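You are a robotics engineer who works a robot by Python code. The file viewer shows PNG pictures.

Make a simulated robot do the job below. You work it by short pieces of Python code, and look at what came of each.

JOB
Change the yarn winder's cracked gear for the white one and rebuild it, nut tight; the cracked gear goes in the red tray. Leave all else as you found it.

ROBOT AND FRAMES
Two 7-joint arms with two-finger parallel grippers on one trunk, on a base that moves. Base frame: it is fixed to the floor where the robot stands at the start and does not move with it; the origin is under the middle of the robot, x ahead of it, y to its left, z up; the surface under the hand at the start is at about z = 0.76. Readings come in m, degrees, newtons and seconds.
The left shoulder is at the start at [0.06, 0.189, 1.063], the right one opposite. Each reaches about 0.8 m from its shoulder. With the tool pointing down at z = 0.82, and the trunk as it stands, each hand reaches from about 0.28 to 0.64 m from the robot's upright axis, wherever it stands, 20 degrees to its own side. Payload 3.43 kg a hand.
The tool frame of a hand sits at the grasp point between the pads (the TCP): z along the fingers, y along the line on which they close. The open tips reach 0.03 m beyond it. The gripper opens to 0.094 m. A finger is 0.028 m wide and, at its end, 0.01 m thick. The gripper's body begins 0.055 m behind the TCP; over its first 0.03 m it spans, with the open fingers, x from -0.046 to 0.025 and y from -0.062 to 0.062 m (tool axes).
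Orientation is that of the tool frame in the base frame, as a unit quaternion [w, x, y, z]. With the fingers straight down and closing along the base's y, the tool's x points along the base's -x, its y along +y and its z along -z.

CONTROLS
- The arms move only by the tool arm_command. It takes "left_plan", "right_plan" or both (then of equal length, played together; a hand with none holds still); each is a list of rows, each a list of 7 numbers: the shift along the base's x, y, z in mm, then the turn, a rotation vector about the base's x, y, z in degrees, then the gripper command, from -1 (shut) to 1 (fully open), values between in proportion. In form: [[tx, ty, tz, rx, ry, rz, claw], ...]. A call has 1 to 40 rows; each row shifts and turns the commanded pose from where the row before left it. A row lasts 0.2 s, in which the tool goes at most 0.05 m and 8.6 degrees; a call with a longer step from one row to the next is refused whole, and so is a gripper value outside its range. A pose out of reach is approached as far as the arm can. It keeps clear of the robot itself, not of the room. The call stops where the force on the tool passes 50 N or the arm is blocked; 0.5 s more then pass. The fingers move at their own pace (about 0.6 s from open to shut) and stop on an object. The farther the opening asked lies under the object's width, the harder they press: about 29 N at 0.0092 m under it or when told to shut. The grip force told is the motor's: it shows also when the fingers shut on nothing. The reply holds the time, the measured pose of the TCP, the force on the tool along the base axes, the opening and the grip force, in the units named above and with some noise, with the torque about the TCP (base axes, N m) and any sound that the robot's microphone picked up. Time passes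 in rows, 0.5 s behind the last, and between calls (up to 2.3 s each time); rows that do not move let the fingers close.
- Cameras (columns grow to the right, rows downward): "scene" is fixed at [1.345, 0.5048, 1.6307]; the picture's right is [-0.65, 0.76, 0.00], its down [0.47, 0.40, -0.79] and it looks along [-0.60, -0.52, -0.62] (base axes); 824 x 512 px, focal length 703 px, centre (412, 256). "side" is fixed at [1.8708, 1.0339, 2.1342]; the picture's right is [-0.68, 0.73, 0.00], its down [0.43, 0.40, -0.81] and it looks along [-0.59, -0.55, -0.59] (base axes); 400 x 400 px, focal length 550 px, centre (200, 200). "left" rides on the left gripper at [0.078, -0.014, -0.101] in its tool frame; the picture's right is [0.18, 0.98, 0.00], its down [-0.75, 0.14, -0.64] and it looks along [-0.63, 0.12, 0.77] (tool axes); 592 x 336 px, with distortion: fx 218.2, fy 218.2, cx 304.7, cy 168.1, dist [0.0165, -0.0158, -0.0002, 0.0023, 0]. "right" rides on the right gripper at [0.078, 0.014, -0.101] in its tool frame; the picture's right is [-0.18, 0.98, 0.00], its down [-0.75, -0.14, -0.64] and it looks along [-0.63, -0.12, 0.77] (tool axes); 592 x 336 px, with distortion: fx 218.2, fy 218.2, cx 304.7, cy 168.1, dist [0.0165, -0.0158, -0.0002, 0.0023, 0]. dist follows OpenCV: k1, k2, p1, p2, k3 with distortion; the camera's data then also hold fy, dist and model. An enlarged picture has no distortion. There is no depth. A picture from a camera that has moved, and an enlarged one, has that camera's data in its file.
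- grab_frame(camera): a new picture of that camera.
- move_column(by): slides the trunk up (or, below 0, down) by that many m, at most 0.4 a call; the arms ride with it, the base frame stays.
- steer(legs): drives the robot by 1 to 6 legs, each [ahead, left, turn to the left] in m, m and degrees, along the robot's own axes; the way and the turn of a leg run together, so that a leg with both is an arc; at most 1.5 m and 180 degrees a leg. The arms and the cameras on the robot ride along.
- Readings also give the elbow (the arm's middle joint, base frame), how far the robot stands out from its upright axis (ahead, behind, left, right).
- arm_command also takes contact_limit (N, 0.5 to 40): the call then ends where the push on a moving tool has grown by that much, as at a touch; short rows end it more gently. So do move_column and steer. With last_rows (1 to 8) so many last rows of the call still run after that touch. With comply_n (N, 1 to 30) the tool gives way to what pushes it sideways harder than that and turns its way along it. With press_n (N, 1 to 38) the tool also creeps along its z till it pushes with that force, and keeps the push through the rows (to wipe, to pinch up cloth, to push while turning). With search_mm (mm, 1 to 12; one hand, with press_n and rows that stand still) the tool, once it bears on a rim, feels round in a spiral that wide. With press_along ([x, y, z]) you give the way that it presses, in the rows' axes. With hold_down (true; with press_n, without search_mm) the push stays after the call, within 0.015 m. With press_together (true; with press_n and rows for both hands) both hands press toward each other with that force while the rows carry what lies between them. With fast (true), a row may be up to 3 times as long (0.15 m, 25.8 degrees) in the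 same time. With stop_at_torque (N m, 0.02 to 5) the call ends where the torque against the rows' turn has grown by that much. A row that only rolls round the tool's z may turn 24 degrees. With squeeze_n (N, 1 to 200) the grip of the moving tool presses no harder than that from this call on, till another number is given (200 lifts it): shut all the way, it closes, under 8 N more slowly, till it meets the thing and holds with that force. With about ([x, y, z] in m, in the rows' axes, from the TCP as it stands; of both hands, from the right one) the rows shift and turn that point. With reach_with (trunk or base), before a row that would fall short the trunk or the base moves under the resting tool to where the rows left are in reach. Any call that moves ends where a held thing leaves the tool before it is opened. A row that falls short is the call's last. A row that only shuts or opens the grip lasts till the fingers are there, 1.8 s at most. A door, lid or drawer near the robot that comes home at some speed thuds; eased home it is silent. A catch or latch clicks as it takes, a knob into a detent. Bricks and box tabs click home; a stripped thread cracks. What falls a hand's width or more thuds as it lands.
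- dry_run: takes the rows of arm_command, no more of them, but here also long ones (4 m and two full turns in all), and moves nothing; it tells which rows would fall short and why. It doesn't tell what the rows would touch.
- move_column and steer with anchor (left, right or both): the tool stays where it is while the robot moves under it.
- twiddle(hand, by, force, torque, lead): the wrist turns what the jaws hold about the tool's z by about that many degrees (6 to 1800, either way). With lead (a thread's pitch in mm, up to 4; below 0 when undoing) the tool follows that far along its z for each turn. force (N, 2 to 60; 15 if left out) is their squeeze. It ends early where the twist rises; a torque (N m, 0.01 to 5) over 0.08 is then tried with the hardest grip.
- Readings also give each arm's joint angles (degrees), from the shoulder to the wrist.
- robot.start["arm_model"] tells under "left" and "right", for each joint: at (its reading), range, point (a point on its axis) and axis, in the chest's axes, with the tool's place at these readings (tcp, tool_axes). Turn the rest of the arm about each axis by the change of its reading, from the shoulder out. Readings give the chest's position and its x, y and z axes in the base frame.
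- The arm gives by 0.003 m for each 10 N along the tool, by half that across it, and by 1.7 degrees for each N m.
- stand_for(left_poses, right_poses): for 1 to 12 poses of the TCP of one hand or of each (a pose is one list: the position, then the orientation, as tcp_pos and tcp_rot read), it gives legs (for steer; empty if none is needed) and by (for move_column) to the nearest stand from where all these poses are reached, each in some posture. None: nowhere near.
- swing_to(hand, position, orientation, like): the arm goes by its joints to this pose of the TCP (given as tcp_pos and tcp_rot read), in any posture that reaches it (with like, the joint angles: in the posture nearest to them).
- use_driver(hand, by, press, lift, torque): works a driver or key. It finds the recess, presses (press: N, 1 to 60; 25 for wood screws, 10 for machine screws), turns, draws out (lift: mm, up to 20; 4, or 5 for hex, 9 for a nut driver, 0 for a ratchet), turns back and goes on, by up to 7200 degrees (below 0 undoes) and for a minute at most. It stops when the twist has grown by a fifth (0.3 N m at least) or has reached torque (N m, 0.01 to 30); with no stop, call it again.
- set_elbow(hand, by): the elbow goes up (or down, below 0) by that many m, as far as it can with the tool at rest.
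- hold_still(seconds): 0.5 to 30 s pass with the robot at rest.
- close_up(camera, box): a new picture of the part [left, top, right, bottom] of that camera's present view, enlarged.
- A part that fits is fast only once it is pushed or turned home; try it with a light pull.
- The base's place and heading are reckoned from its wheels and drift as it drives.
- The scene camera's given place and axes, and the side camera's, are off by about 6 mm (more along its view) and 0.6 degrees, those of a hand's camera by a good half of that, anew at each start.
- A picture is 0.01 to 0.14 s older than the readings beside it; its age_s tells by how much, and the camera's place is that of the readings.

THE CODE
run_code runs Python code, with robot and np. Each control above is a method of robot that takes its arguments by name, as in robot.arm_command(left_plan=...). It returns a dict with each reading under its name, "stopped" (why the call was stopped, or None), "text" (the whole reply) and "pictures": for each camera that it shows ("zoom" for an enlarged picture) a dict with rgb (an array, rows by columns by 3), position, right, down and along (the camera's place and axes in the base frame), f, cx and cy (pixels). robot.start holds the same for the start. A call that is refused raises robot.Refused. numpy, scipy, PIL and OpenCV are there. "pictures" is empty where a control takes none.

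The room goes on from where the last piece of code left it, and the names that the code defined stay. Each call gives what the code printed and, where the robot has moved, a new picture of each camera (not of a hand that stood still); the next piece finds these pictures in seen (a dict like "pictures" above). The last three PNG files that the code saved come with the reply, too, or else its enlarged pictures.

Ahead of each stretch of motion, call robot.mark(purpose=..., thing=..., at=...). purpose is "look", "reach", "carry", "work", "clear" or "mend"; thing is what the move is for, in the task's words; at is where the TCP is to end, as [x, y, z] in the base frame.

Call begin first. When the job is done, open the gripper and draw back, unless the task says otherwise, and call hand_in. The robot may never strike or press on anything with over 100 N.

Request:
begin()

```text
The code runs in /workdir/runs/start0.
t: 0.0
left_tcp_pos: [0.3805, 0.1608, 1.0312]
left_tcp_rot: [-0.001, 0.0, 1.0, 0.0]
left_contact_force: [-0.2, 0.2, 0.2]
left_moment: [-0.02, 0.01, -0.04]
left_gripper_width: 0.0941
left_grip_force: 0.1
left_joint angles: [-5.0, 2.9, 11.6, 111.2, 0.0, 54.3, 4.9]
left_elbow: [0.1426, 0.1845, 1.3632]
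right_tcp_pos: [0.3117, -0.1586, 0.9531]
right_tcp_rot: [0.0, 0.0, 1.0, 0.0]
right_contact_force: [-0.6, -0.4, 0.0]
right_moment: [-0.05, 0.0, 0.0]
right_gripper_width: 0.0942
right_grip_force: 0.1
right_joint angles: [-6.9, -2.1, 18.8, 129.3, 0.0, 34.0, 6.9]
right_elbow: [0.1348, -0.1827, 1.3636]
trunk travel left (down, up): [-0.635, 0.355]
robot x, y, heading: [0.0004, 0.0, -0.1]
stands out: [0.427, 0.23, 0.26, 0.262]
chest position: [0.0011, -0.0005, 1.0622]
chest axes: [[1.0, 0.0, -0.0008], [0.0, 1.0, 0.0], [0.0008, 0.0, 1.0]]
at 0 s; pictures: scene, right, left, side
```

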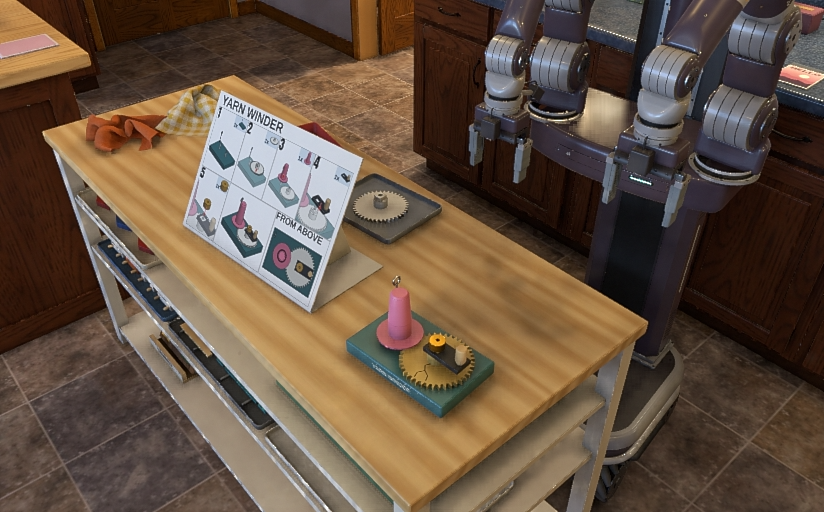

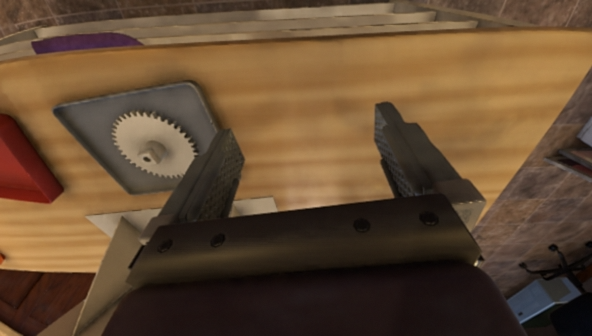

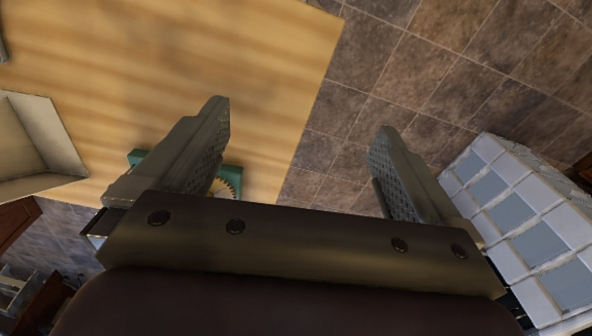

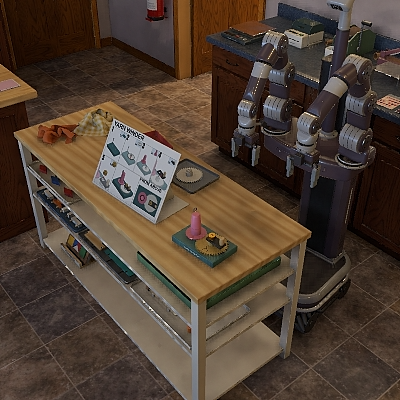

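```python
from PIL import Image
import cv2
print(robot.start.keys())
def save(r,name):
    p=r['pictures']['zoom']; Image.fromarray(p['rgb']).save(name); return p
z1=save(robot.close_up(camera='scene',box=[175,85,375,315]),'sheet.png')
z2=save(robot.close_up(camera='scene',box=[335,265,505,425]),'winder.png')
z3=save(robot.close_up(camera='scene',box=[330,165,450,250]),'white.png')
for k,v in z2.items():
    print(k, v if k!='rgb' else v.shape)
print(robot.start['arm_model'])
```

```text
dict_keys(['stopped', 'text', 't', 'left_tcp_pos', 'left_tcp_rot', 'left_contact_force', 'left_moment', 'left_gripper_width', 'left_grip_force', 'left_joint angles', 'left_elbow', 'right_tcp_pos', 'right_tcp_rot', 'right_contact_force', 'right_moment', 'right_gripper_width', 'right_grip_force', 'right_joint angles', 'right_elbow', 'trunk travel left (down, up)', 'robot x, y, heading', 'stands out', 'chest position', 'chest axes', 'pictures', 'arm_model'])
position [1.345  0.5048 1.6307]
right [-0.6539  0.7566  0.    ]
down [ 0.4658  0.4025 -0.788 ]
along [-0.5962 -0.5153 -0.6156]
f 2250.7
cx 386.4
cy -28.8
age_s 0.049
rgb (512, 824, 3)
{'left': {'at': [-4.97, 2.9, 11.6, 111.15, 0.03, 54.29, 4.94], 'range': [[-129.0, 129.0], [-18.0, 155.0], [-26.0, 95.0], [2.0, 147.0], [-164.0, 164.0], [-115.0, 55.0], [-172.0, 172.0]], 'point': [[0.0592, 0.1888, -0.0995], [0.0591, 0.1888, 0.0005], [0.067, 0.1881, 0.159], [0.1399, 0.1818, 0.3041], [0.2301, 0.1739, 0.2819], [0.3791, 0.161, 0.1748], [0.3792, 0.1609, 0.1048]], 'axis': [[-0.0008, 0.0, 1.0], [0.0867, 0.9962, 0.0001], [0.0867, 0.9962, 0.0001], [0.0867, 0.9962, 0.0001], [-0.81, 0.0704, 0.5821], [0.0863, 0.9963, -0.0004], [-0.0018, 0.0006, 1.0]], 'slides': [False, False, False, False, False, False, False], 'tcp': [0.3795, 0.1608, -0.0302], 'tool_axes':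 [[-1.0, 0.0002, -0.0018], [0.0002, 1.0, -0.0006], [0.0018, -0.0006, -1.0]]}, 'right': {'at': [-6.92, -2.07, 18.76, 129.31, -0.01, 34.0, 6.93], 'range': [[-129.0, 129.0], [-18.0, 155.0], [-26.0, 95.0], [2.0, 147.0], [-164.0, 164.0], [-115.0, 55.0], [-172.0, 172.0]], 'point': [[0.0592, -0.1888, -0.0995], [0.0591, -0.1888, 0.0005], [0.0533, -0.1895, 0.1591], [0.1314, -0.18, 0.3013], [0.208, -0.1707, 0.249], [0.3103, -0.1583, 0.0966], [0.3103, -0.1583, 0.0266]], 'axis': [[0.0008, 0.0, -1.0], [-0.1206, 0.9927, -0.0001], [-0.1206, 0.9927, -0.0001], [-0.1206, 0.9927, -0.0001], [0.5559, 0.0674, -0.8285], [-0.1206, 0.9927, -0.0002], [0.0009, 0.0, -1.0]], 'slides': [False, False, False, False, False, False, False], 'tcp': [0.3104, -0.1583, -0.1084], 'tool_axes': [[-1.0, 0.0, -0.0009], [0.0, 1.0, 0.0], [0.0009, 0.0, -1.0]]}}
at 0 s; pictures: sheet.png, winder.png, white.png
```

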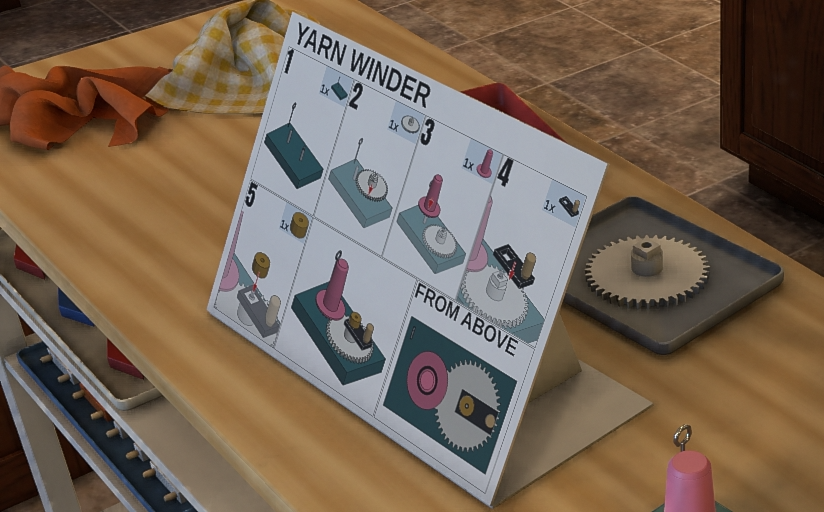

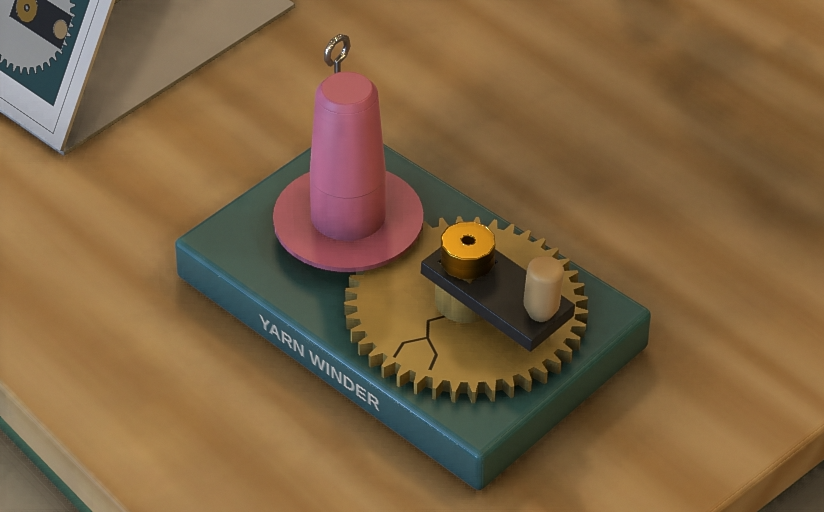

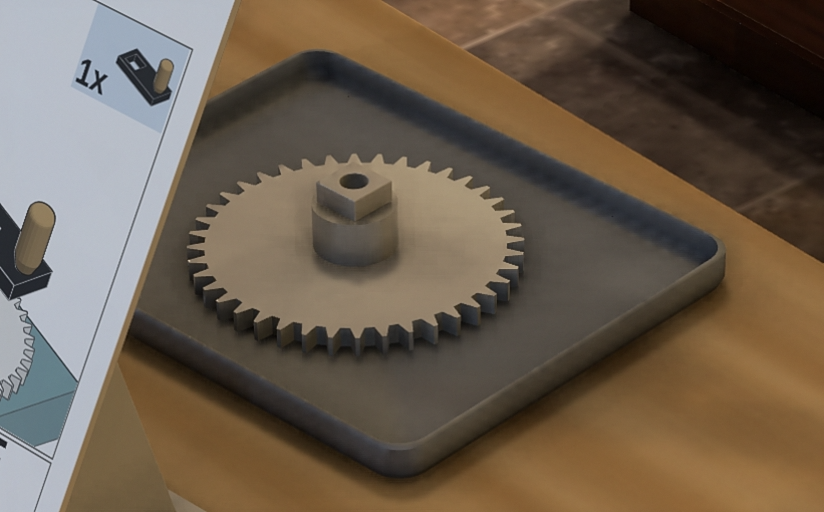

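```python
z4=save(robot.close_up(camera='scene',box=[200,105,305,215]),'sheet1.png')
z5=save(robot.close_up(camera='scene',box=[270,135,360,245]),'sheet2.png')
z6=save(robot.close_up(camera='scene',box=[180,165,330,305]),'sheet3.png')
```

```text
at 0 s; pictures: sheet1.png, sheet2.png, sheet3.png
```

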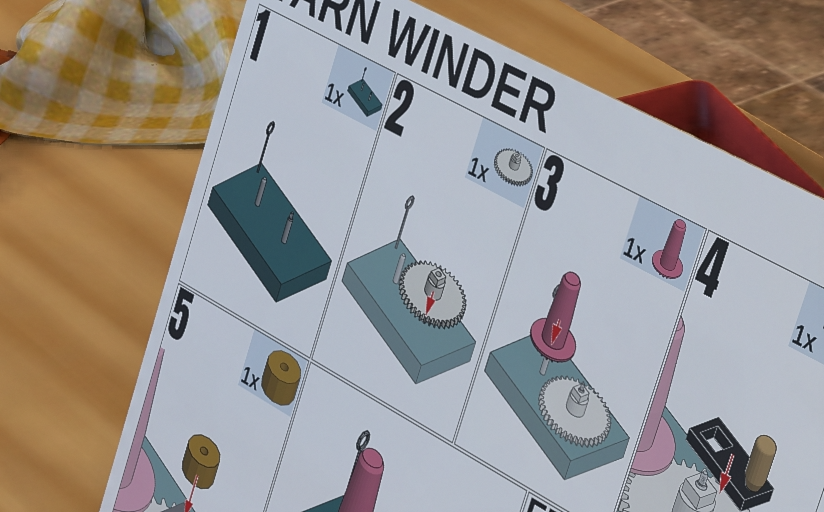

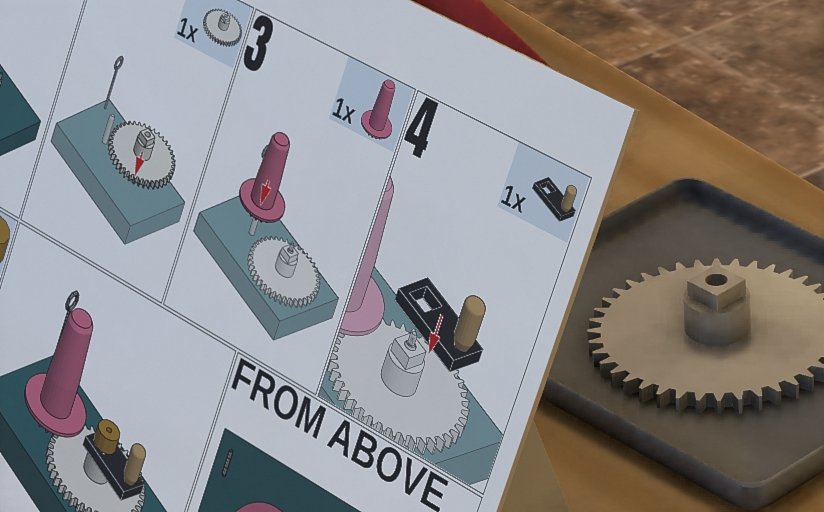

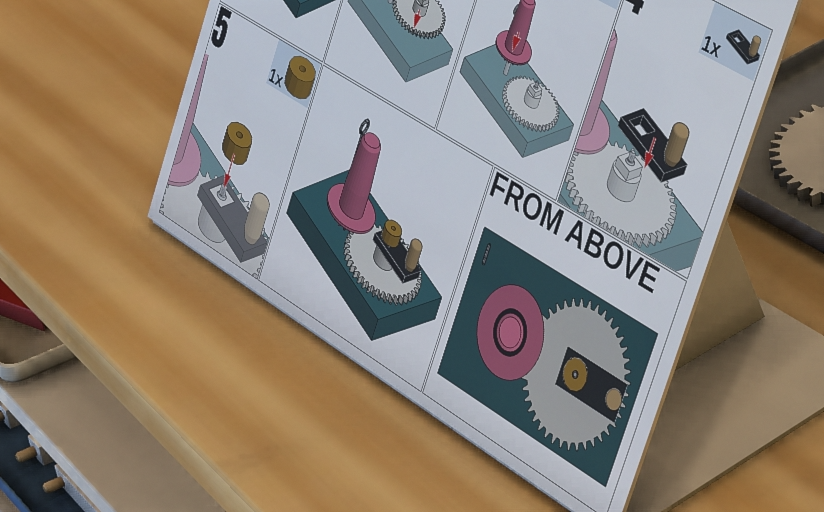

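```python
z7=save(robot.close_up(camera='scene',box=[385,315,495,400]),'w1.png')
z8=save(robot.close_up(camera='side',box=[165,195,245,275]),'w2.png')
z9=save(robot.close_up(camera='side',box=[90,100,230,230]),'w3.png')
```

```text
at 0 s; pictures: w1.png, w2.png, w3.png
```

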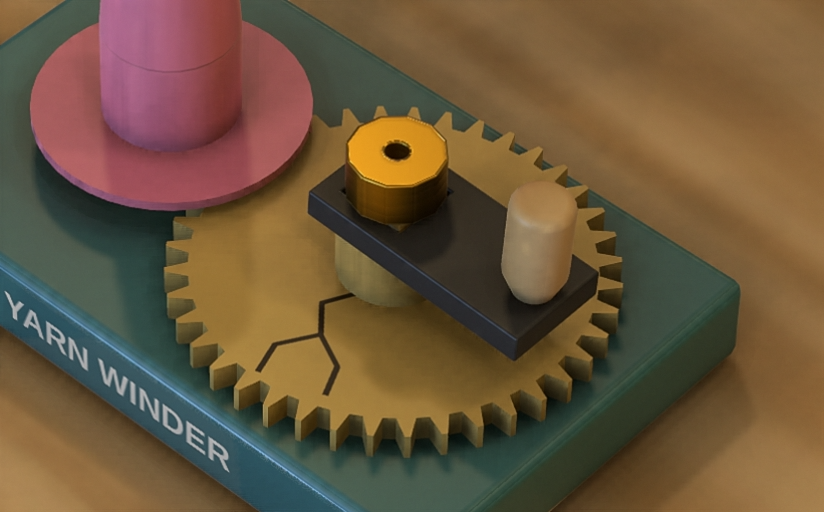

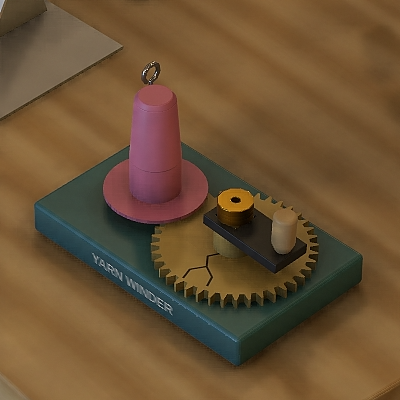

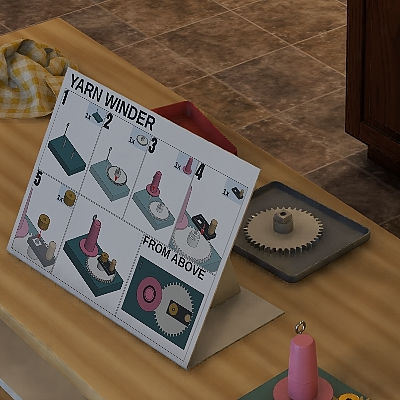

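```python
from scipy.spatial.transform import Rotation as Rot
np.set_printoptions(precision=4,suppress=True,linewidth=150)
def ray(p,u,v):
    if 'dist' in p and p.get('dist') is not None:
        K=np.array([[p['f'],0,p['cx']],[0,p.get('fy',p['f']),p['cy']],[0,0,1.]])
        x,y=cv2.undistortPointsIter(np.array([[[u,v]]],float),K,np.array(p['dist'],float),None,None,(3,100,1e-9))[0,0]
    else:
        x,y=(u-p['cx'])/p['f'],(v-p['cy'])/p['f']
    d=np.array(p['along'])+x*np.array(p['right'])+y*np.array(p['down'])
    return np.array(p['position'],float),d/np.linalg.norm(d)
def onz(p,u,v,z):
    o,d=ray(p,u,v); return o+d*(z-o[2])/d[2]
def proj(p,P):
    P=np.atleast_2d(np.array(P,float))-np.array(p['position'])
    c=np.stack([P@np.array(p['right']),P@np.array(p['down']),P@np.array(p['along'])],1)
    if 'dist' in p and p.get('dist') is not None:
        K=np.array([[p['f'],0,p['cx']],[0,p.get('fy',p['f']),p['cy']],[0,0,1.]])
        return cv2.projectPoints(c,np.zeros(3),np.zeros(3),K,np.array(p['dist'],float))[0][:,0]
    return np.stack([p['cx']+p['f']*c[:,0]/c[:,2],p['cy']+p['f']*c[:,1]/c[:,2]],1)
def tri(obs):
    A=np.zeros((3,3));b=np.zeros(3);rs=[]
    for p,u,v in obs:
        o,d=ray(p,u,v);M=np.eye(3)-np.outer(d,d);A+=M;b+=M@o;rs.append((o,M))
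    X=np.linalg.solve(A,b)
    return X,[round(float(np.linalg.norm(M@(X-o))),4) for o,M in rs]
S0=robot.start['pictures']
for c in S0: print(c,{k:v for k,v in S0[c].items() if k!='rgb'})
sc=S0['scene']
print('table corners',[onz(sc,*q,0.76) for q in [(647,322),(412,507),(43,132),(233,75)]])
print('base bottom',[onz(z2,*q,0.76) for q in [(178,274),(481,490),(649,344)]])
for h in (0.78,0.785):
  print('base top',h,[onz(z2,*q,h) for q in [(176,241),(481,455),(650,311)]])
print('nut top',tri([(z7,397,150),(z8,235,200)]))
print('white hub', tri([(z3,354,181),(S0['right'],147,159)]))
print('tray corner', tri([(z3,725,250),(S0['right'],193,82)]))
print('tray corner2', tri([(z3,398,448),(S0['right'],130,193)]))
print('table corner', tri([(sc,647,322),(S0['left'],344,19)]))
print('red tray',[onz(S0['right'],*q,0.78) for q in [(10,115),(63,190),(50,203),(0,197)]])
print('red tray side',[onz(z9,*q,0.78) for q in [(187,101),(237,152),(150,108)]])
print('sheet',[onz(sc,*q,0.76) for q in [(183,226),(310,312),(381,266)]])
```

```text
scene {'position': array([1.345 , 0.5048, 1.6307]), 'right': array([-0.6539,  0.7566,  0.    ]), 'down': array([ 0.4658,  0.4025, -0.788 ]), 'along': array([-0.5962, -0.5153, -0.6156]), 'f': 703.4, 'cx': 412.0, 'cy': 256.0, 'age_s': 0.049}
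right {'position': array([ 0.2349, -0.1441,  1.0545]), 'right': array([ 0.1842,  0.9829, -0.0004]), 'down': array([ 0.7552, -0.1412,  0.6401]), 'along': array([ 0.6291, -0.1182, -0.7682]), 'f': 218.2, 'cx': 304.7, 'cy': 168.1, 'fy': 218.2, 'dist': array([ 0.0165, -0.0158, -0.0002,  0.0023,  0.    ]), 'model': 'radial', 'age_s': 0.052}
left {'position': array([0.3035, 0.1457, 1.132 ]), 'right': array([-0.1842,  0.9829, -0.0009]), 'down': array([0.7533, 0.1418, 0.6422]), 'along': array([ 0.6313,  0.1175, -0.7666]), 'f': 218.2, 'cx': 304.7, 'cy': 168.1, 'fy': 218.2, 'dist': array([ 0.0165, -0.0158, -0.0002,  0.0023,  0.    ]), 'model': 'radial', 'age_s': 0.026}
side {'position': array([1.8708, 1.0339, 2.1342]), 'right': array([-0.6827,  0.7307,  0.    ]), 'down': array([ 0.429 ,  0.4008, -0.8095]), 'along': array([-0.5915, -0.5527, -0.5871]), 'f': 549.5, 'cx': 200.0, 'cy': 200.0, 'age_s': 0.035}
table corners [array([0.3715, 0.221 , 0.76  ]), array([0.9275, 0.1439, 0.76  ]), array([ 0.7326, -1.291 ,  0.76  ]), array([ 0.1857, -1.2065,  0.76  ])]
base bottom [array([ 0.7743, -0.1362,  0.76  ]), array([0.7811, 0.0781, 0.76  ]), array([0.6503, 0.0843, 0.76  ])]
base top 0.78 [array([ 0.7708, -0.1395,  0.78  ]), array([0.7776, 0.0746, 0.78  ]), array([0.6473, 0.081 , 0.78  ])]
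base top 0.785 [array([ 0.7742, -0.1357,  0.785 ]), array([0.7809, 0.0771, 0.785 ]), array([0.6514, 0.0835, 0.785 ])]
nut top (array([0.794 , 0.0792, 0.9425]), [0.0034, 0.0034])
white hub (array([ 0.3926, -0.4177,  0.7783]), [0.0087, 0.0087])
tray corner (array([ 0.3051, -0.3098,  0.7456]), [0.005, 0.005])
tray corner2 (array([ 0.4324, -0.3954,  0.7687]), [0.0782, 0.0782])
table corner (array([0.3331, 0.2109, 0.7261]), [0.001, 0.001])
red tray [array([ 0.2876, -0.5779,  0.78  ]), array([ 0.4299, -0.6265,  0.78  ]), array([ 0.4554, -0.6854,  0.78  ]), array([ 0.4225, -0.7839,  0.78  ])]
red tray side [array([ 0.2202, -0.8185,  0.78  ]), array([ 0.2845, -0.627 ,  0.78  ]), array([ 0.2824, -0.8477,  0.78  ])]
sheet [array([ 0.7418, -0.6603,  0.76  ]), array([ 0.749 , -0.2563,  0.76  ]), array([ 0.566 , -0.2494,  0.76  ])]
at 0 s; pictures: none, as the robot has not moved
```

```python
za=save(robot.close_up(camera='scene',box=[560,310,740,512]),'a.png')
zb=save(robot.close_up(camera='side',box=[230,200,390,380]),'b.png')
zc=save(robot.close_up(camera='scene',box=[455,90,705,245]),'c.png')
Q=[0,0,1,0]
print(robot.stand_for(left_poses=[[0.69,0.0,0.80]+Q,[0.69,-0.07,0.9]+Q],right_poses=[[0.69,-0.1,0.80]+Q])['text'])
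print(robot.stand_for(left_poses=[[0.69,0.0,0.80]+Q,[0.69,-0.07,0.9]+Q])['text'])
print(robot.dry_run(left_plan=[[310,-160,-200,0,0,0,1]])['text'])
```

```text
legs: [[0.675, 0.45, 0.0], [0.0, 0.0, -90.0]]
by: 0.0
legs: [[0.075, 0.075, 0.0], [0.0, 0.0, -90.0]]
by: 0.0
left hand would fall short: row 1 (row 1: joint 6 at its end (1 is at the shoulder); short by 0.182 m and 0.0 degrees; no clear posture reaches the last pose from here; it does with the base 0.2 m ahead and 0.0 to the left; with reach_with the robot looks for a place from which the rows are in reach)
at 0 s; pictures: scene, side, a.png, b.png, c.png
```

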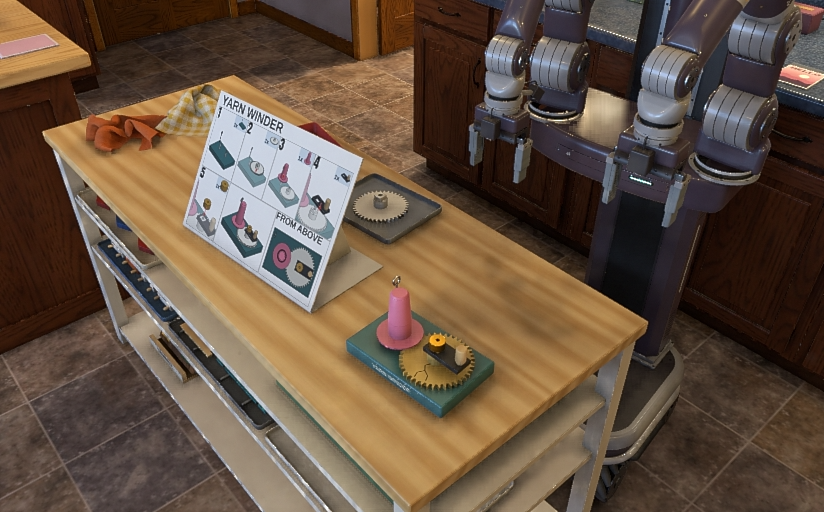

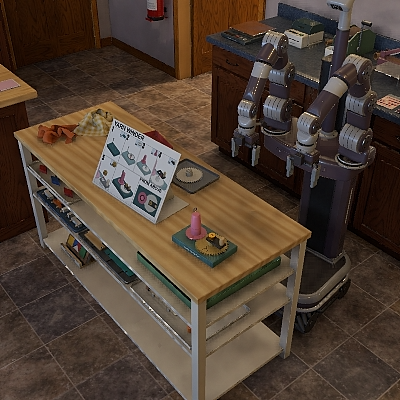

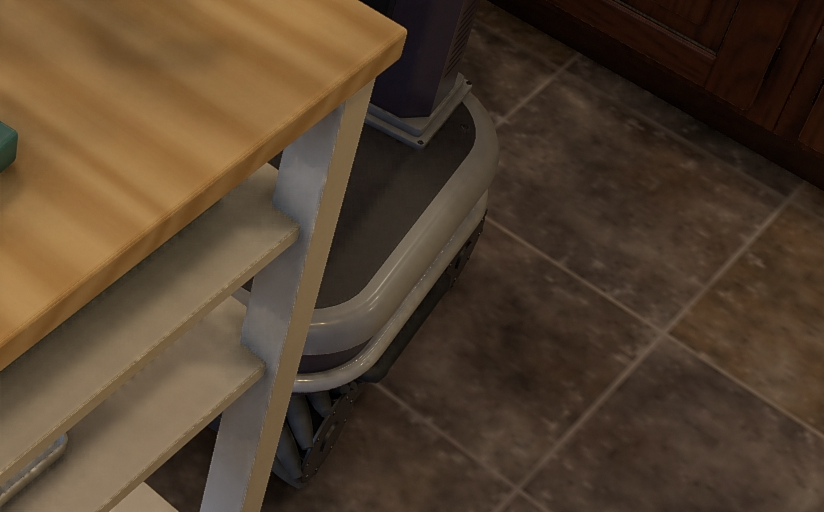

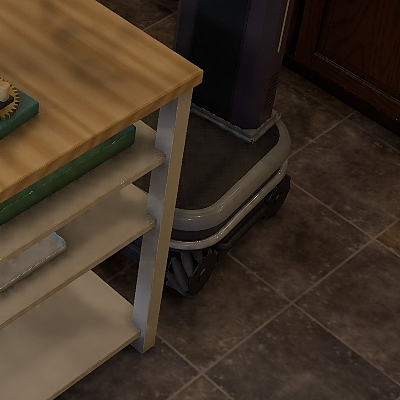

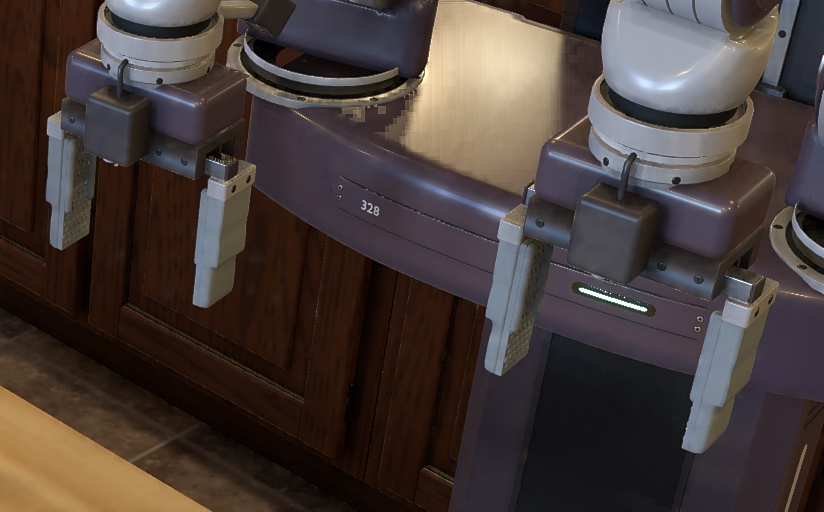

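```python
def quatR(q): return Rot.from_quat([q[1],q[2],q[3],q[0]]).as_matrix()
def Rquat(R):
    q=Rot.from_matrix(R).as_quat(); return [float(q[3]),float(q[0]),float(q[1]),float(q[2])]
def tipbox(pos,q,w):
    R=quatR(q);out=[]
    for s in (-1,1):
        out.append([np.array(pos)+R@np.array([x,s*(w/2+t),0.03]) for x,t in [(-0.014,0),(0.014,0),(0.014,0.01),(-0.014,0.01)]])
    return out
def draw(p,polys,name,col=(0,255,0),scale=1,closed=True):
    im=np.ascontiguousarray(p['rgb']).copy()
    if scale!=1: im=cv2.resize(im,None,fx=scale,fy=scale,interpolation=cv2.INTER_CUBIC)
    for P in polys:
        uv=(proj(p,P)+0.5)*scale-0.5
        if len(uv)==1: cv2.circle(im,tuple(np.round(uv[0]*16).astype(int)),32,col,1,cv2.LINE_AA,4)
        else: cv2.polylines(im,[np.round(uv*16).astype(np.int32)],closed,col,1,cv2.LINE_AA,4)
    Image.fromarray(im).save(name)
st=robot.start
polys=tipbox(st['left_tcp_pos'],st['left_tcp_rot'],0.094)+tipbox(st['right_tcp_pos'],st['right_tcp_rot'],0.094)
draw(zc,polys,'a.png')
zr=robot.close_up(camera='right',box=[0,60,260,220])['pictures']['zoom']
print({k:v for k,v in zr.items() if k!='rgb'},zr['rgb'].shape)
draw(zr,polys[2:],'b.png',scale=2)
draw(S0['right'],polys[2:],'c.png',scale=2)
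```

```text
{'position': array([ 0.2349, -0.1441,  1.0545]), 'right': array([ 0.1842,  0.9829, -0.0004]), 'down': array([ 0.7552, -0.1412,  0.6401]), 'along': array([ 0.6291, -0.1182, -0.7682]), 'f': 428.7, 'cx': 661.8, 'cy': 227.2, 'age_s': 0.052} (335, 592, 3)
at 0 s; pictures: a.png, b.png, c.png
```

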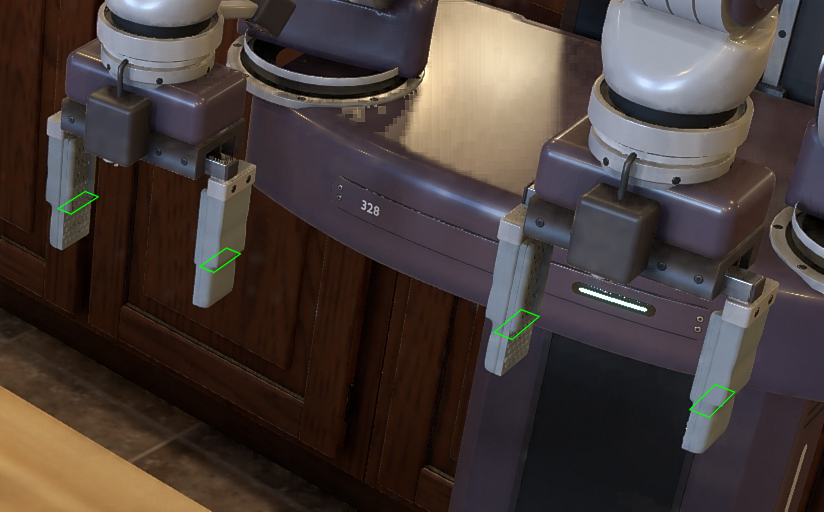

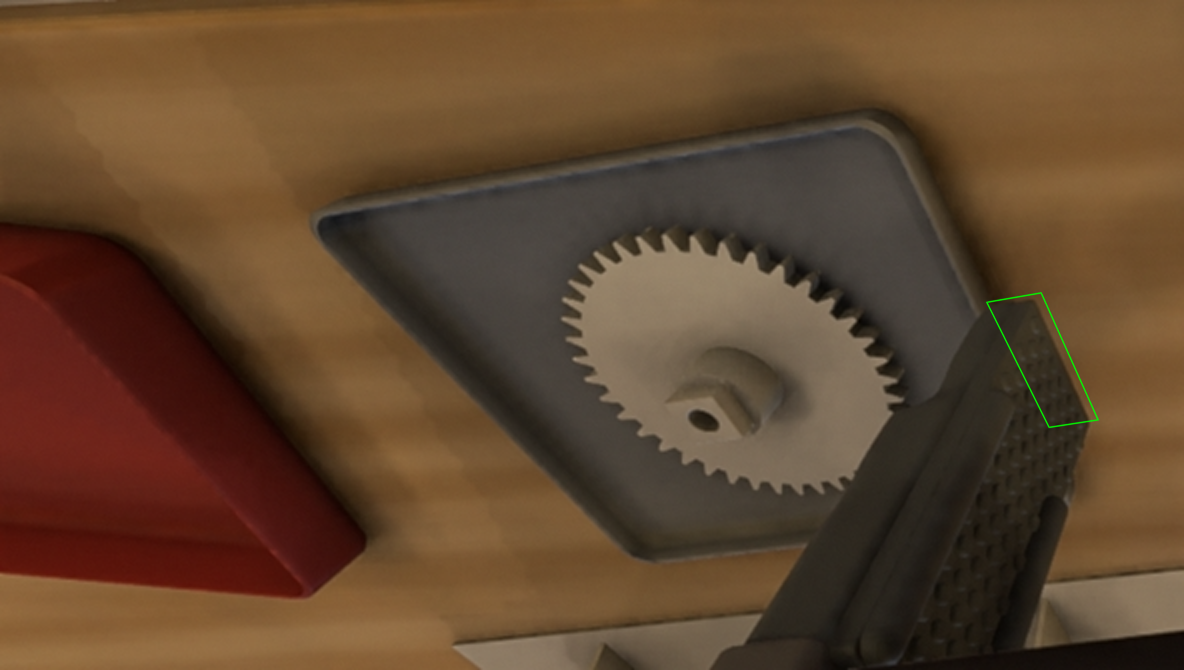

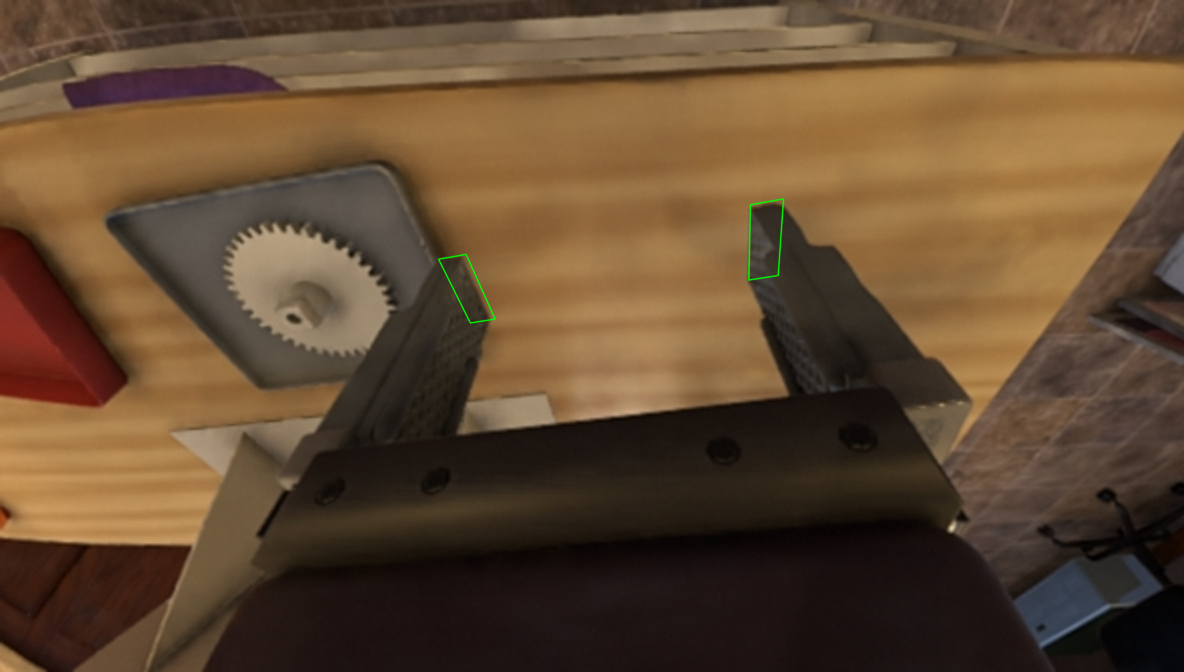

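```python
from scipy.optimize import least_squares
def camR(p): return np.stack([p['right'],p['down'],p['along']],1).astype(float)
def orth(R):
    U,_,V=np.linalg.svd(R); return U@V
def adj(p,c):
    """c: 3 shift (camera axes) + 3 rotvec (camera axes)"""
    R=orth(camR(p)); q=dict(p)
    q['position']=np.array(p['position'])+R@c[:3]
    R2=R@Rot.from_rotvec(c[3:]).as_matrix()
    q['right'],q['down'],q['along']=R2[:,0],R2[:,1],R2[:,2]
    return q
zs=robot.close_up(camera='side',box=[222,125,332,200])['pictures']['zoom']
draw(zs,polys,'a.png',scale=2)
zl=robot.close_up(camera='left',box=[110,120,260,220])['pictures']['zoom']
draw(zl,tipbox(st['left_tcp_pos'],st['left_tcp_rot'],0.094),'b.png',scale=2)
draw(S0['left'],tipbox(st['left_tcp_pos'],st['left_tcp_rot'],0.094),'c.png',scale=2)
```

```text
at 0 s; pictures: a.png, b.png, c.png
```

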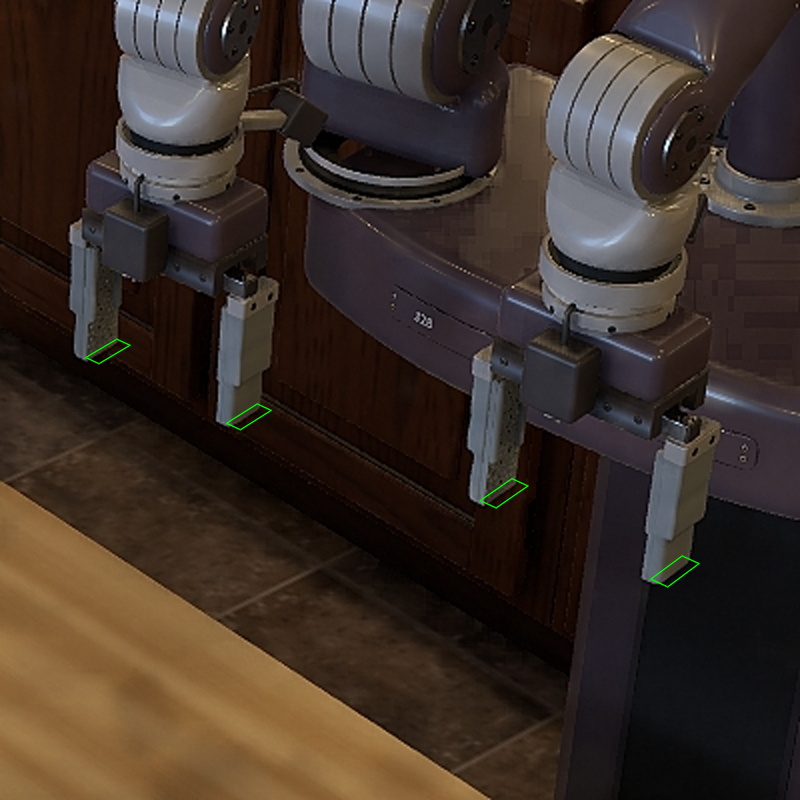

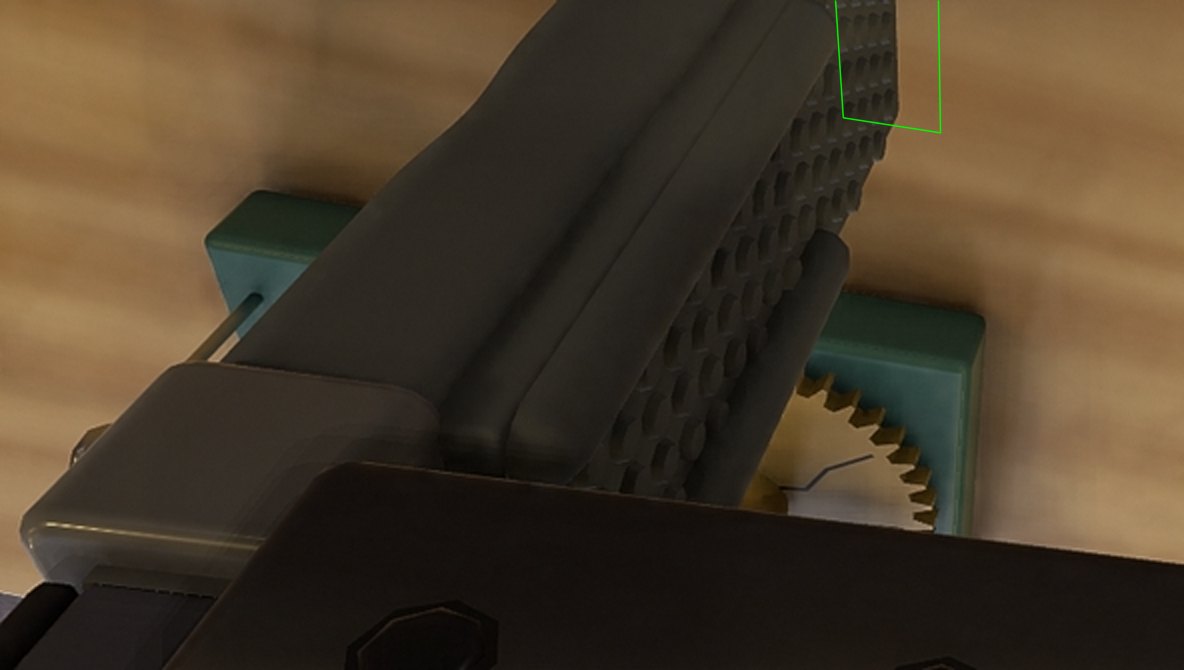

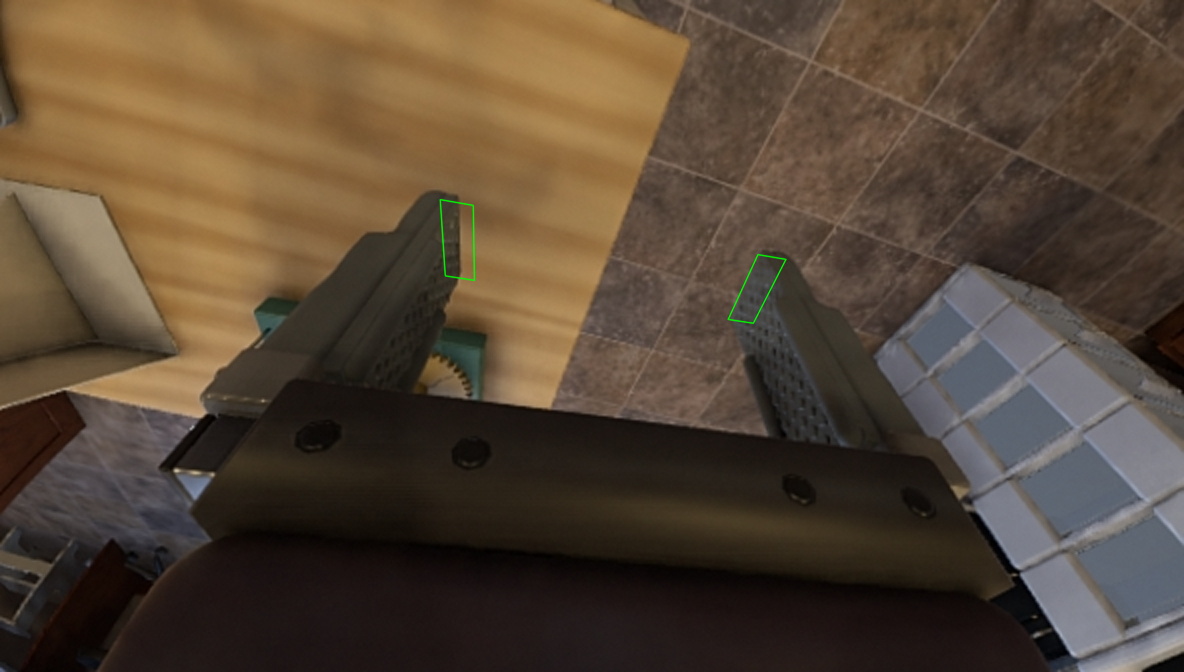

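```python
def topview(p,z,x0,x1,y0,y1,res):
    xs=np.arange(x1,x0,-res); ys=np.arange(y1,y0,-res)
    X,Y=np.meshgrid(xs,ys,indexing='ij')
    P=np.stack([X.ravel(),Y.ravel(),np.full(X.size,z)],1)
    c=(P-np.array(p['position']))@camR(p)
    x=c[:,0]/c[:,2];y=c[:,1]/c[:,2]
    ok=(c[:,2]>0.02)&(x*x+y*y<3.2)
    if p.get('dist') is not None:
        k1,k2,p1,p2,k3=p['dist'];r2=x*x+y*y;f=1+k1*r2+k2*r2*r2
        x,y=x*f+2*p1*x*y+p2*(r2+2*x*x), y*f+p1*(r2+2*y*y)+2*p2*x*y
    u=np.where(ok,p['cx']+p['f']*x,-10).reshape(X.shape).astype(np.float32)
    v=np.where(ok,p['cy']+p['f']*y,-10).reshape(X.shape).astype(np.float32)
    return cv2.remap(np.ascontiguousarray(p['rgb']),u,v,cv2.INTER_CUBIC)
ims=[]
for c in ('left','right','side'):
    im=topview(S0[c],0,-0.8,2.0,-0.4,1.8,0.005)
    for x in np.arange(-0.5,2.0,0.5): cv2.line(im,(0,int((2-x)/0.005)),(440,int((2-x)/0.005)),(0,255,0) if x==0 else (0,120,0),1)
    for y in np.arange(0,1.8,0.5): cv2.line(im,(int((1.8-y)/0.005),0),(int((1.8-y)/0.005),560),(0,255,0) if y==0 else (0,120,0),1)
    ims.append(im)
Image.fromarray(np.hstack(ims)).save('a.png')
zz=robot.close_up(camera='left',box=[330,0,592,230])['pictures']['zoom']; Image.fromarray(zz['rgb']).resize((1184,670)).save('b.png')
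zz=robot.close_up(camera='right',box=[440,0,592,336])['pictures']['zoom']; Image.fromarray(zz['rgb']).resize((1184,670)).save('c.png')
print([onz(S0['left'],u/2,v/2,0) for u,v in [(878,358),(966,265),(1184,400)]])
```

```text
[array([1.16  , 1.2613, 0.    ]), array([0.7717, 1.3022, 0.    ]), array([1.1419, 2.5856, 0.    ])]
at 0 s; pictures: a.png, b.png, c.png
```

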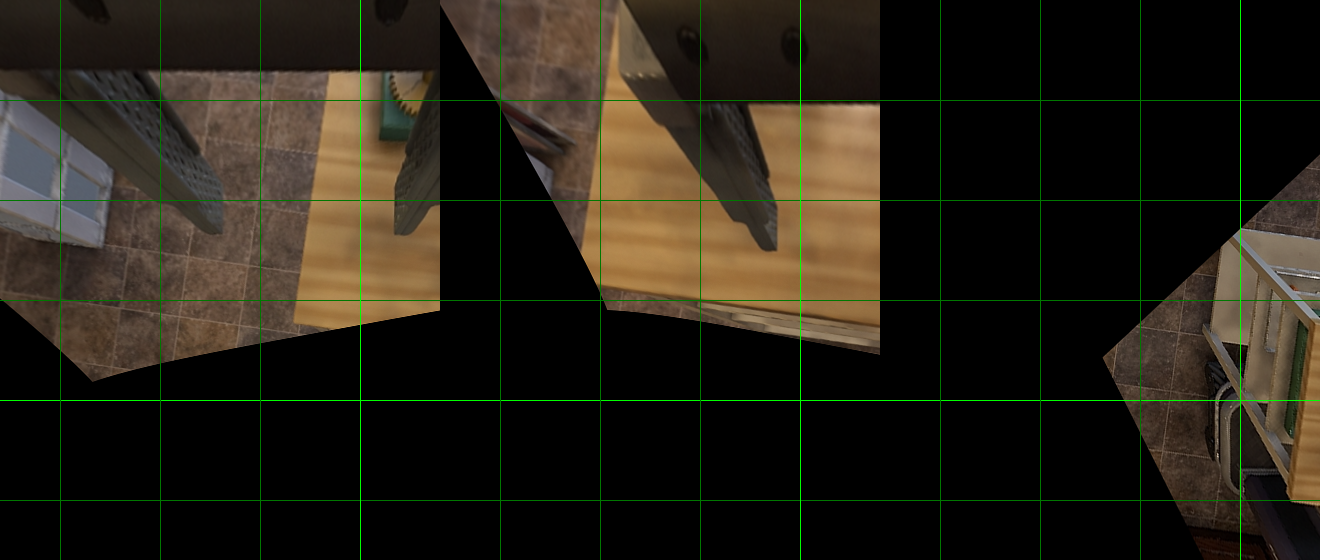

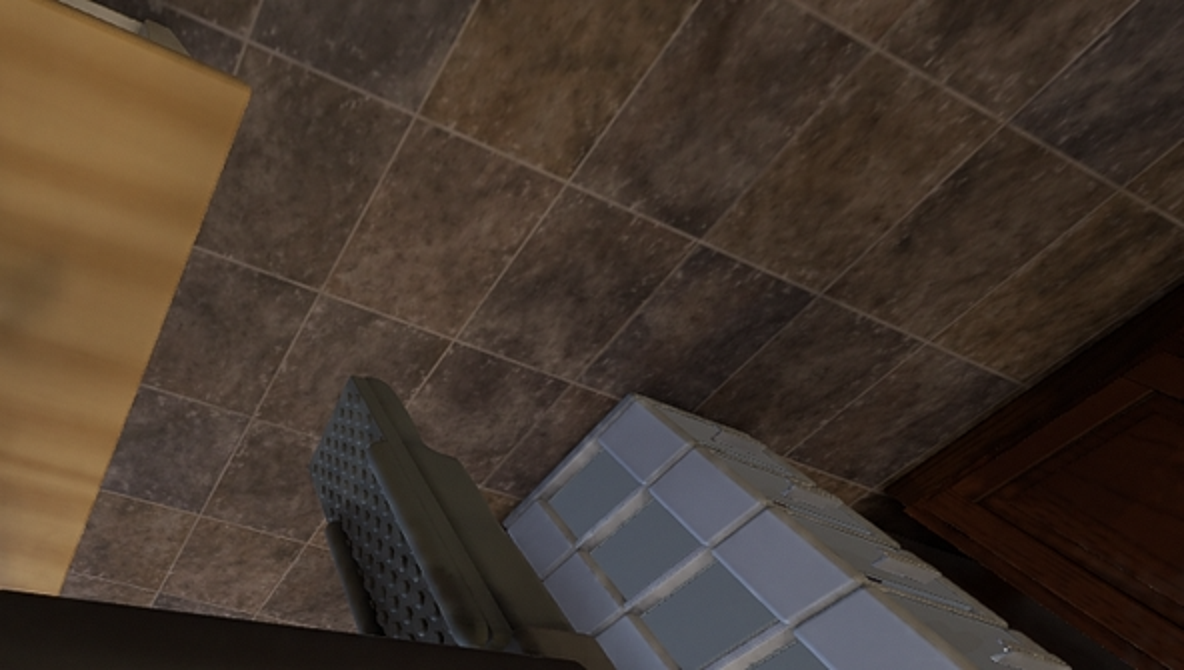

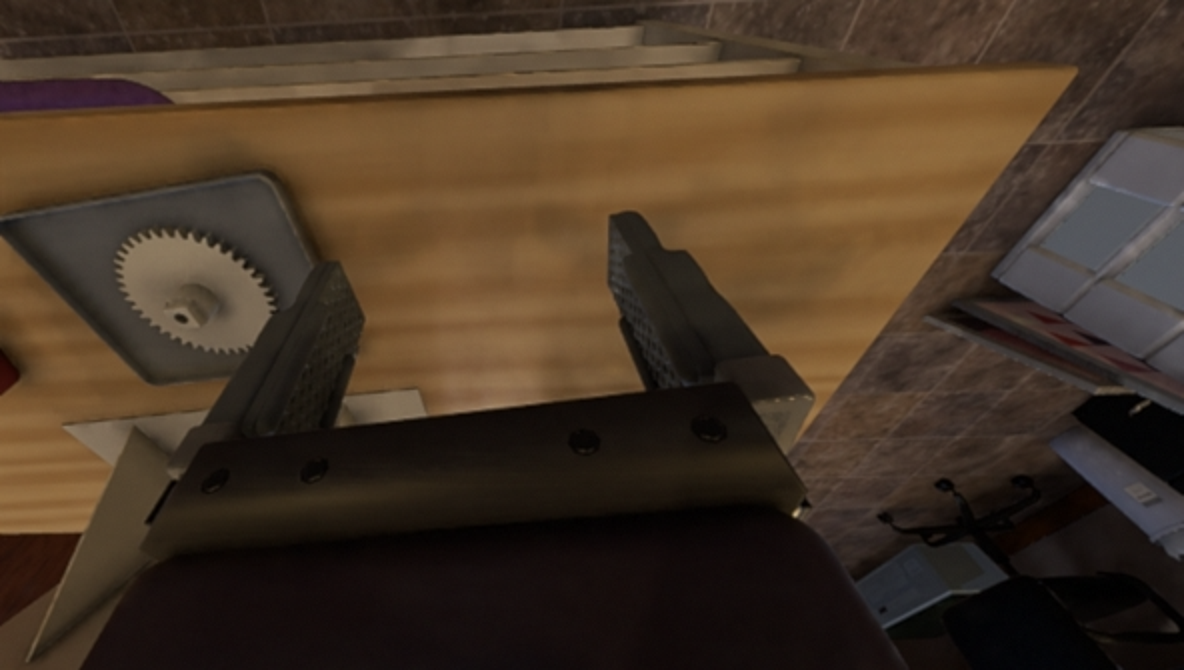

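```python
zrr=zz
def tipc(h,s): return np.array(st[h+'_tcp_pos'])+np.array([0,s*0.052,-0.03])
known=[('scene',zc,tipc('right',-1),(68,240)),('scene',zc,tipc('right',1),(212,298)),('scene',zc,tipc('left',-1),(507,366)),('scene',zc,tipc('left',1),(703,443)),
('side',zs,tipc('right',-1),(96/2,351/2)),('side',zs,tipc('right',1),(238/2,416/2)),('side',zs,tipc('left',-1),(494/2,493/2)),('side',zs,tipc('left',1),(664/2,572/2))]
pts={'A':[('scene',za,(406,30)),('side',zb,(202,70)),('left',S0['left'],(344.5,19.5)),('right',zrr,(1078/2,67/2))],
'hole':[('scene',z3,(354,181)),('right',zr,(351,210)),('side',z9,(283,213))],
'B':[('scene',sc,(412,507)),('side',S0['side'],(199,299))],
'nut':[('scene',z7,(397,150)),('side',z8,(235,200))],
'bc':[('scene',z2,(650,311)),('left',zl,(975/2,365/2)),('side',z8,(361,255))],
'foot':[('scene',z1,(652,404)),('right',S0['right'],(547/2,393/2)),('left',S0['left'],(51,98.5)),('side',z9,(313,316))],
'D':[('scene',sc,(43,132)),('side',S0['side'],(12,138))],
}
cams=['scene','side','left','right']; names=list(pts)
x0=np.concatenate([np.zeros(24)]+[tri([(p,*uv) for c,p,uv in pts[n]])[0] for n in names])
def res(x):
    C={c:x[6*i:6*i+6] for i,c in enumerate(cams)}; r=[]
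    for c,p,P,uv in known: r+=list((proj(adj(p,C[c]),P)[0]-uv)/p['f']/0.0008)
    for i,n in enumerate(names):
        P=x[24+3*i:27+3*i]
        for c,p,uv in pts[n]: r+=list((proj(adj(p,C[c]),P)[0]-uv)/p['f']/(0.001 if c in('scene','side') else 0.005))
    for c in cams:
        k=1 if c in('scene','side') else 0.55
        r+=list(C[c]/(k*np.array([.005,.005,.009,.008,.008,.008])))
    zA,zB,zD=[x[24+3*names.index(n)+2] for n in 'ABD']
    r+=[(zA-zB)/0.001,(zA-zD)/0.001,(zA-0.76)/0.005]
    return np.array(r)
sol=least_squares(res,x0); print(sol.cost)
CW={c:sol.x[6*i:6*i+6] for i,c in enumerate(cams)}
for c in cams: print(c,CW[c][:3],np.degrees(CW[c][3:]))
W={n:sol.x[24+3*i:27+3*i] for i,n in enumerate(names)}
for n in W: print(n,W[n])
print(np.round(sol.fun,1))
```

```text
142.93519109353724
scene [ 0.0053 -0.0043  0.0044] [ 0.7602  0.0282 -0.222 ]
side [ 0.0002 -0.0003 -0.0005] [0.0872 0.1014 0.6171]
left [-0.0002 -0.0004  0.007 ] [-0.0508  0.078   0.2087]
right [ 0.001  -0.0004  0.0004] [ 0.0399 -0.001  -0.1469]
A [0.3351 0.2084 0.7583]
hole [ 0.3854 -0.4098  0.7995]
B [0.9051 0.1324 0.7586]
nut [0.7099 0.0157 0.863 ]
bc [0.6282 0.0724 0.789 ]
foot [ 0.5301 -0.2567  0.7638]
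D [ 0.7068 -1.3426  0.758 ]
[  0.8   0.2  -0.4   0.4  -0.   -0.4  -0.1   0.    0.    1.1  -0.1   0.7  -0.2  -0.3   0.3  -1.2  -0.8   0.3   1.9  -0.7  -0.    0.2  -0.2  -0.
  -0.1  -0.6  -0.7   0.6   0.9   2.2  -1.2  -0.6   2.2   1.6  -0.7   0.4   1.3  -0.7  -0.9   0.2  -0.8   0.4   2.2   0.1   6.5  -0.8   1.4  -0.8
   0.7  -0.7 -12.9  -1.1  -2.5   0.9   3.8  -2.1   1.1  -0.9   0.5   1.7   0.1  -0.5   0.   -0.1  -0.1   0.2   0.2   1.3  -0.1  -0.1   1.4  -0.2
   0.3   0.8   0.4  -0.1   0.1   0.2  -0.   -0.6  -0.2   0.4  -0.3]
at 0 s; pictures: none, as the robot has not moved
```

```python
pts['foot']=[o for o in pts['foot'] if o[0]!='left']; pts['D']=pts['D'][:1]
x0=sol.x.copy()
sol=least_squares(res,x0,loss='soft_l1'); print(sol.cost)
CW={c:sol.x[6*i:6*i+6] for i,c in enumerate(cams)}
for c in cams: print(c,CW[c][:3],np.degrees(CW[c][3:]))
W={n:sol.x[24+3*i:27+3*i] for i,n in enumerate(names)}
for n in W: print(n,W[n])
print(np.round(sol.fun,1))
A=lambda p:adj(p,CW['scene'])
zt=W['A'][2]
def height(p,xy,u,v):
    o,d=ray(p,u,v); t=((np.array(xy)-o[:2])@d[:2])/(d[:2]@d[:2]); return o[2]+t*d[2]
def circ(c,r,n=48): 
    a=np.linspace(0,2*np.pi,n,endpoint=False); return np.array(c)+r*np.stack([np.cos(a),np.sin(a),0*a],1)
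b=onz(A(z2),481,490,zt); print('base corner',b,height(A(z2),b[:2],481,455))
zw=robot.close_up(camera='scene',box=[345,268,455,372])['pictures']['zoom']
Image.fromarray(zw['rgb']).resize((1648,1024),Image.BICUBIC).save('a.png')
Image.fromarray(z7['rgb']).resize((1648,1024),Image.BICUBIC).save('b.png')
Image.fromarray(z3['rgb']).resize((1648,1024),Image.BICUBIC).save('c.png')
```

```text
22.456582718115627
scene [ 0.0015 -0.0033  0.0044] [ 0.7842  0.1919 -0.2825]
side [-0.0002 -0.0003  0.0006] [ 0.0003  0.1583 -0.0599]
left [0.0006 0.0015 0.0029] [-0.091   0.018   0.0295]
right [-0.0001 -0.0008 -0.001 ] [ 0.0393  0.0168 -0.0306]
A [0.3345 0.209  0.7589]
hole [ 0.3842 -0.4109  0.7977]
B [0.9056 0.1338 0.7589]
nut [ 0.6884 -0.0009  0.8365]
bc [0.6295 0.0737 0.7902]
foot [ 0.5348 -0.263   0.7602]
D [ 0.7028 -1.3352  0.7589]
[  0.7   0.1  -0.5   0.2   0.3  -0.5   0.1  -0.1   0.2   0.   -0.2   0.2  -0.5   0.2  -0.3  -0.   -0.5  -0.1   0.8  -0.1   0.1   0.3  -0.   -0.1
  -0.4  -0.4   0.   -0.    0.7   0.7   0.2  -0.2  -0.4   0.5  -0.3   0.2   0.6  -0.3  -0.3   0.2  -0.    0.    0.6  -0.4   0.8   0.6  -0.   -0.
 -17.2  -1.7   0.    0.    0.3  -0.7   0.5   1.7   0.4  -0.6  -0.   -0.1   0.1   0.    0.3  -0.1   0.2   0.6   0.6  -0.4   0.1   0.1  -0.   -0.3
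  -0.2   0.2   0.1  -0.1  -0.    0.   -0.2]
base corner [0.7564 0.066  0.7589] 0.7846170317231312
at 0 s; pictures: a.png, b.png, c.png
```

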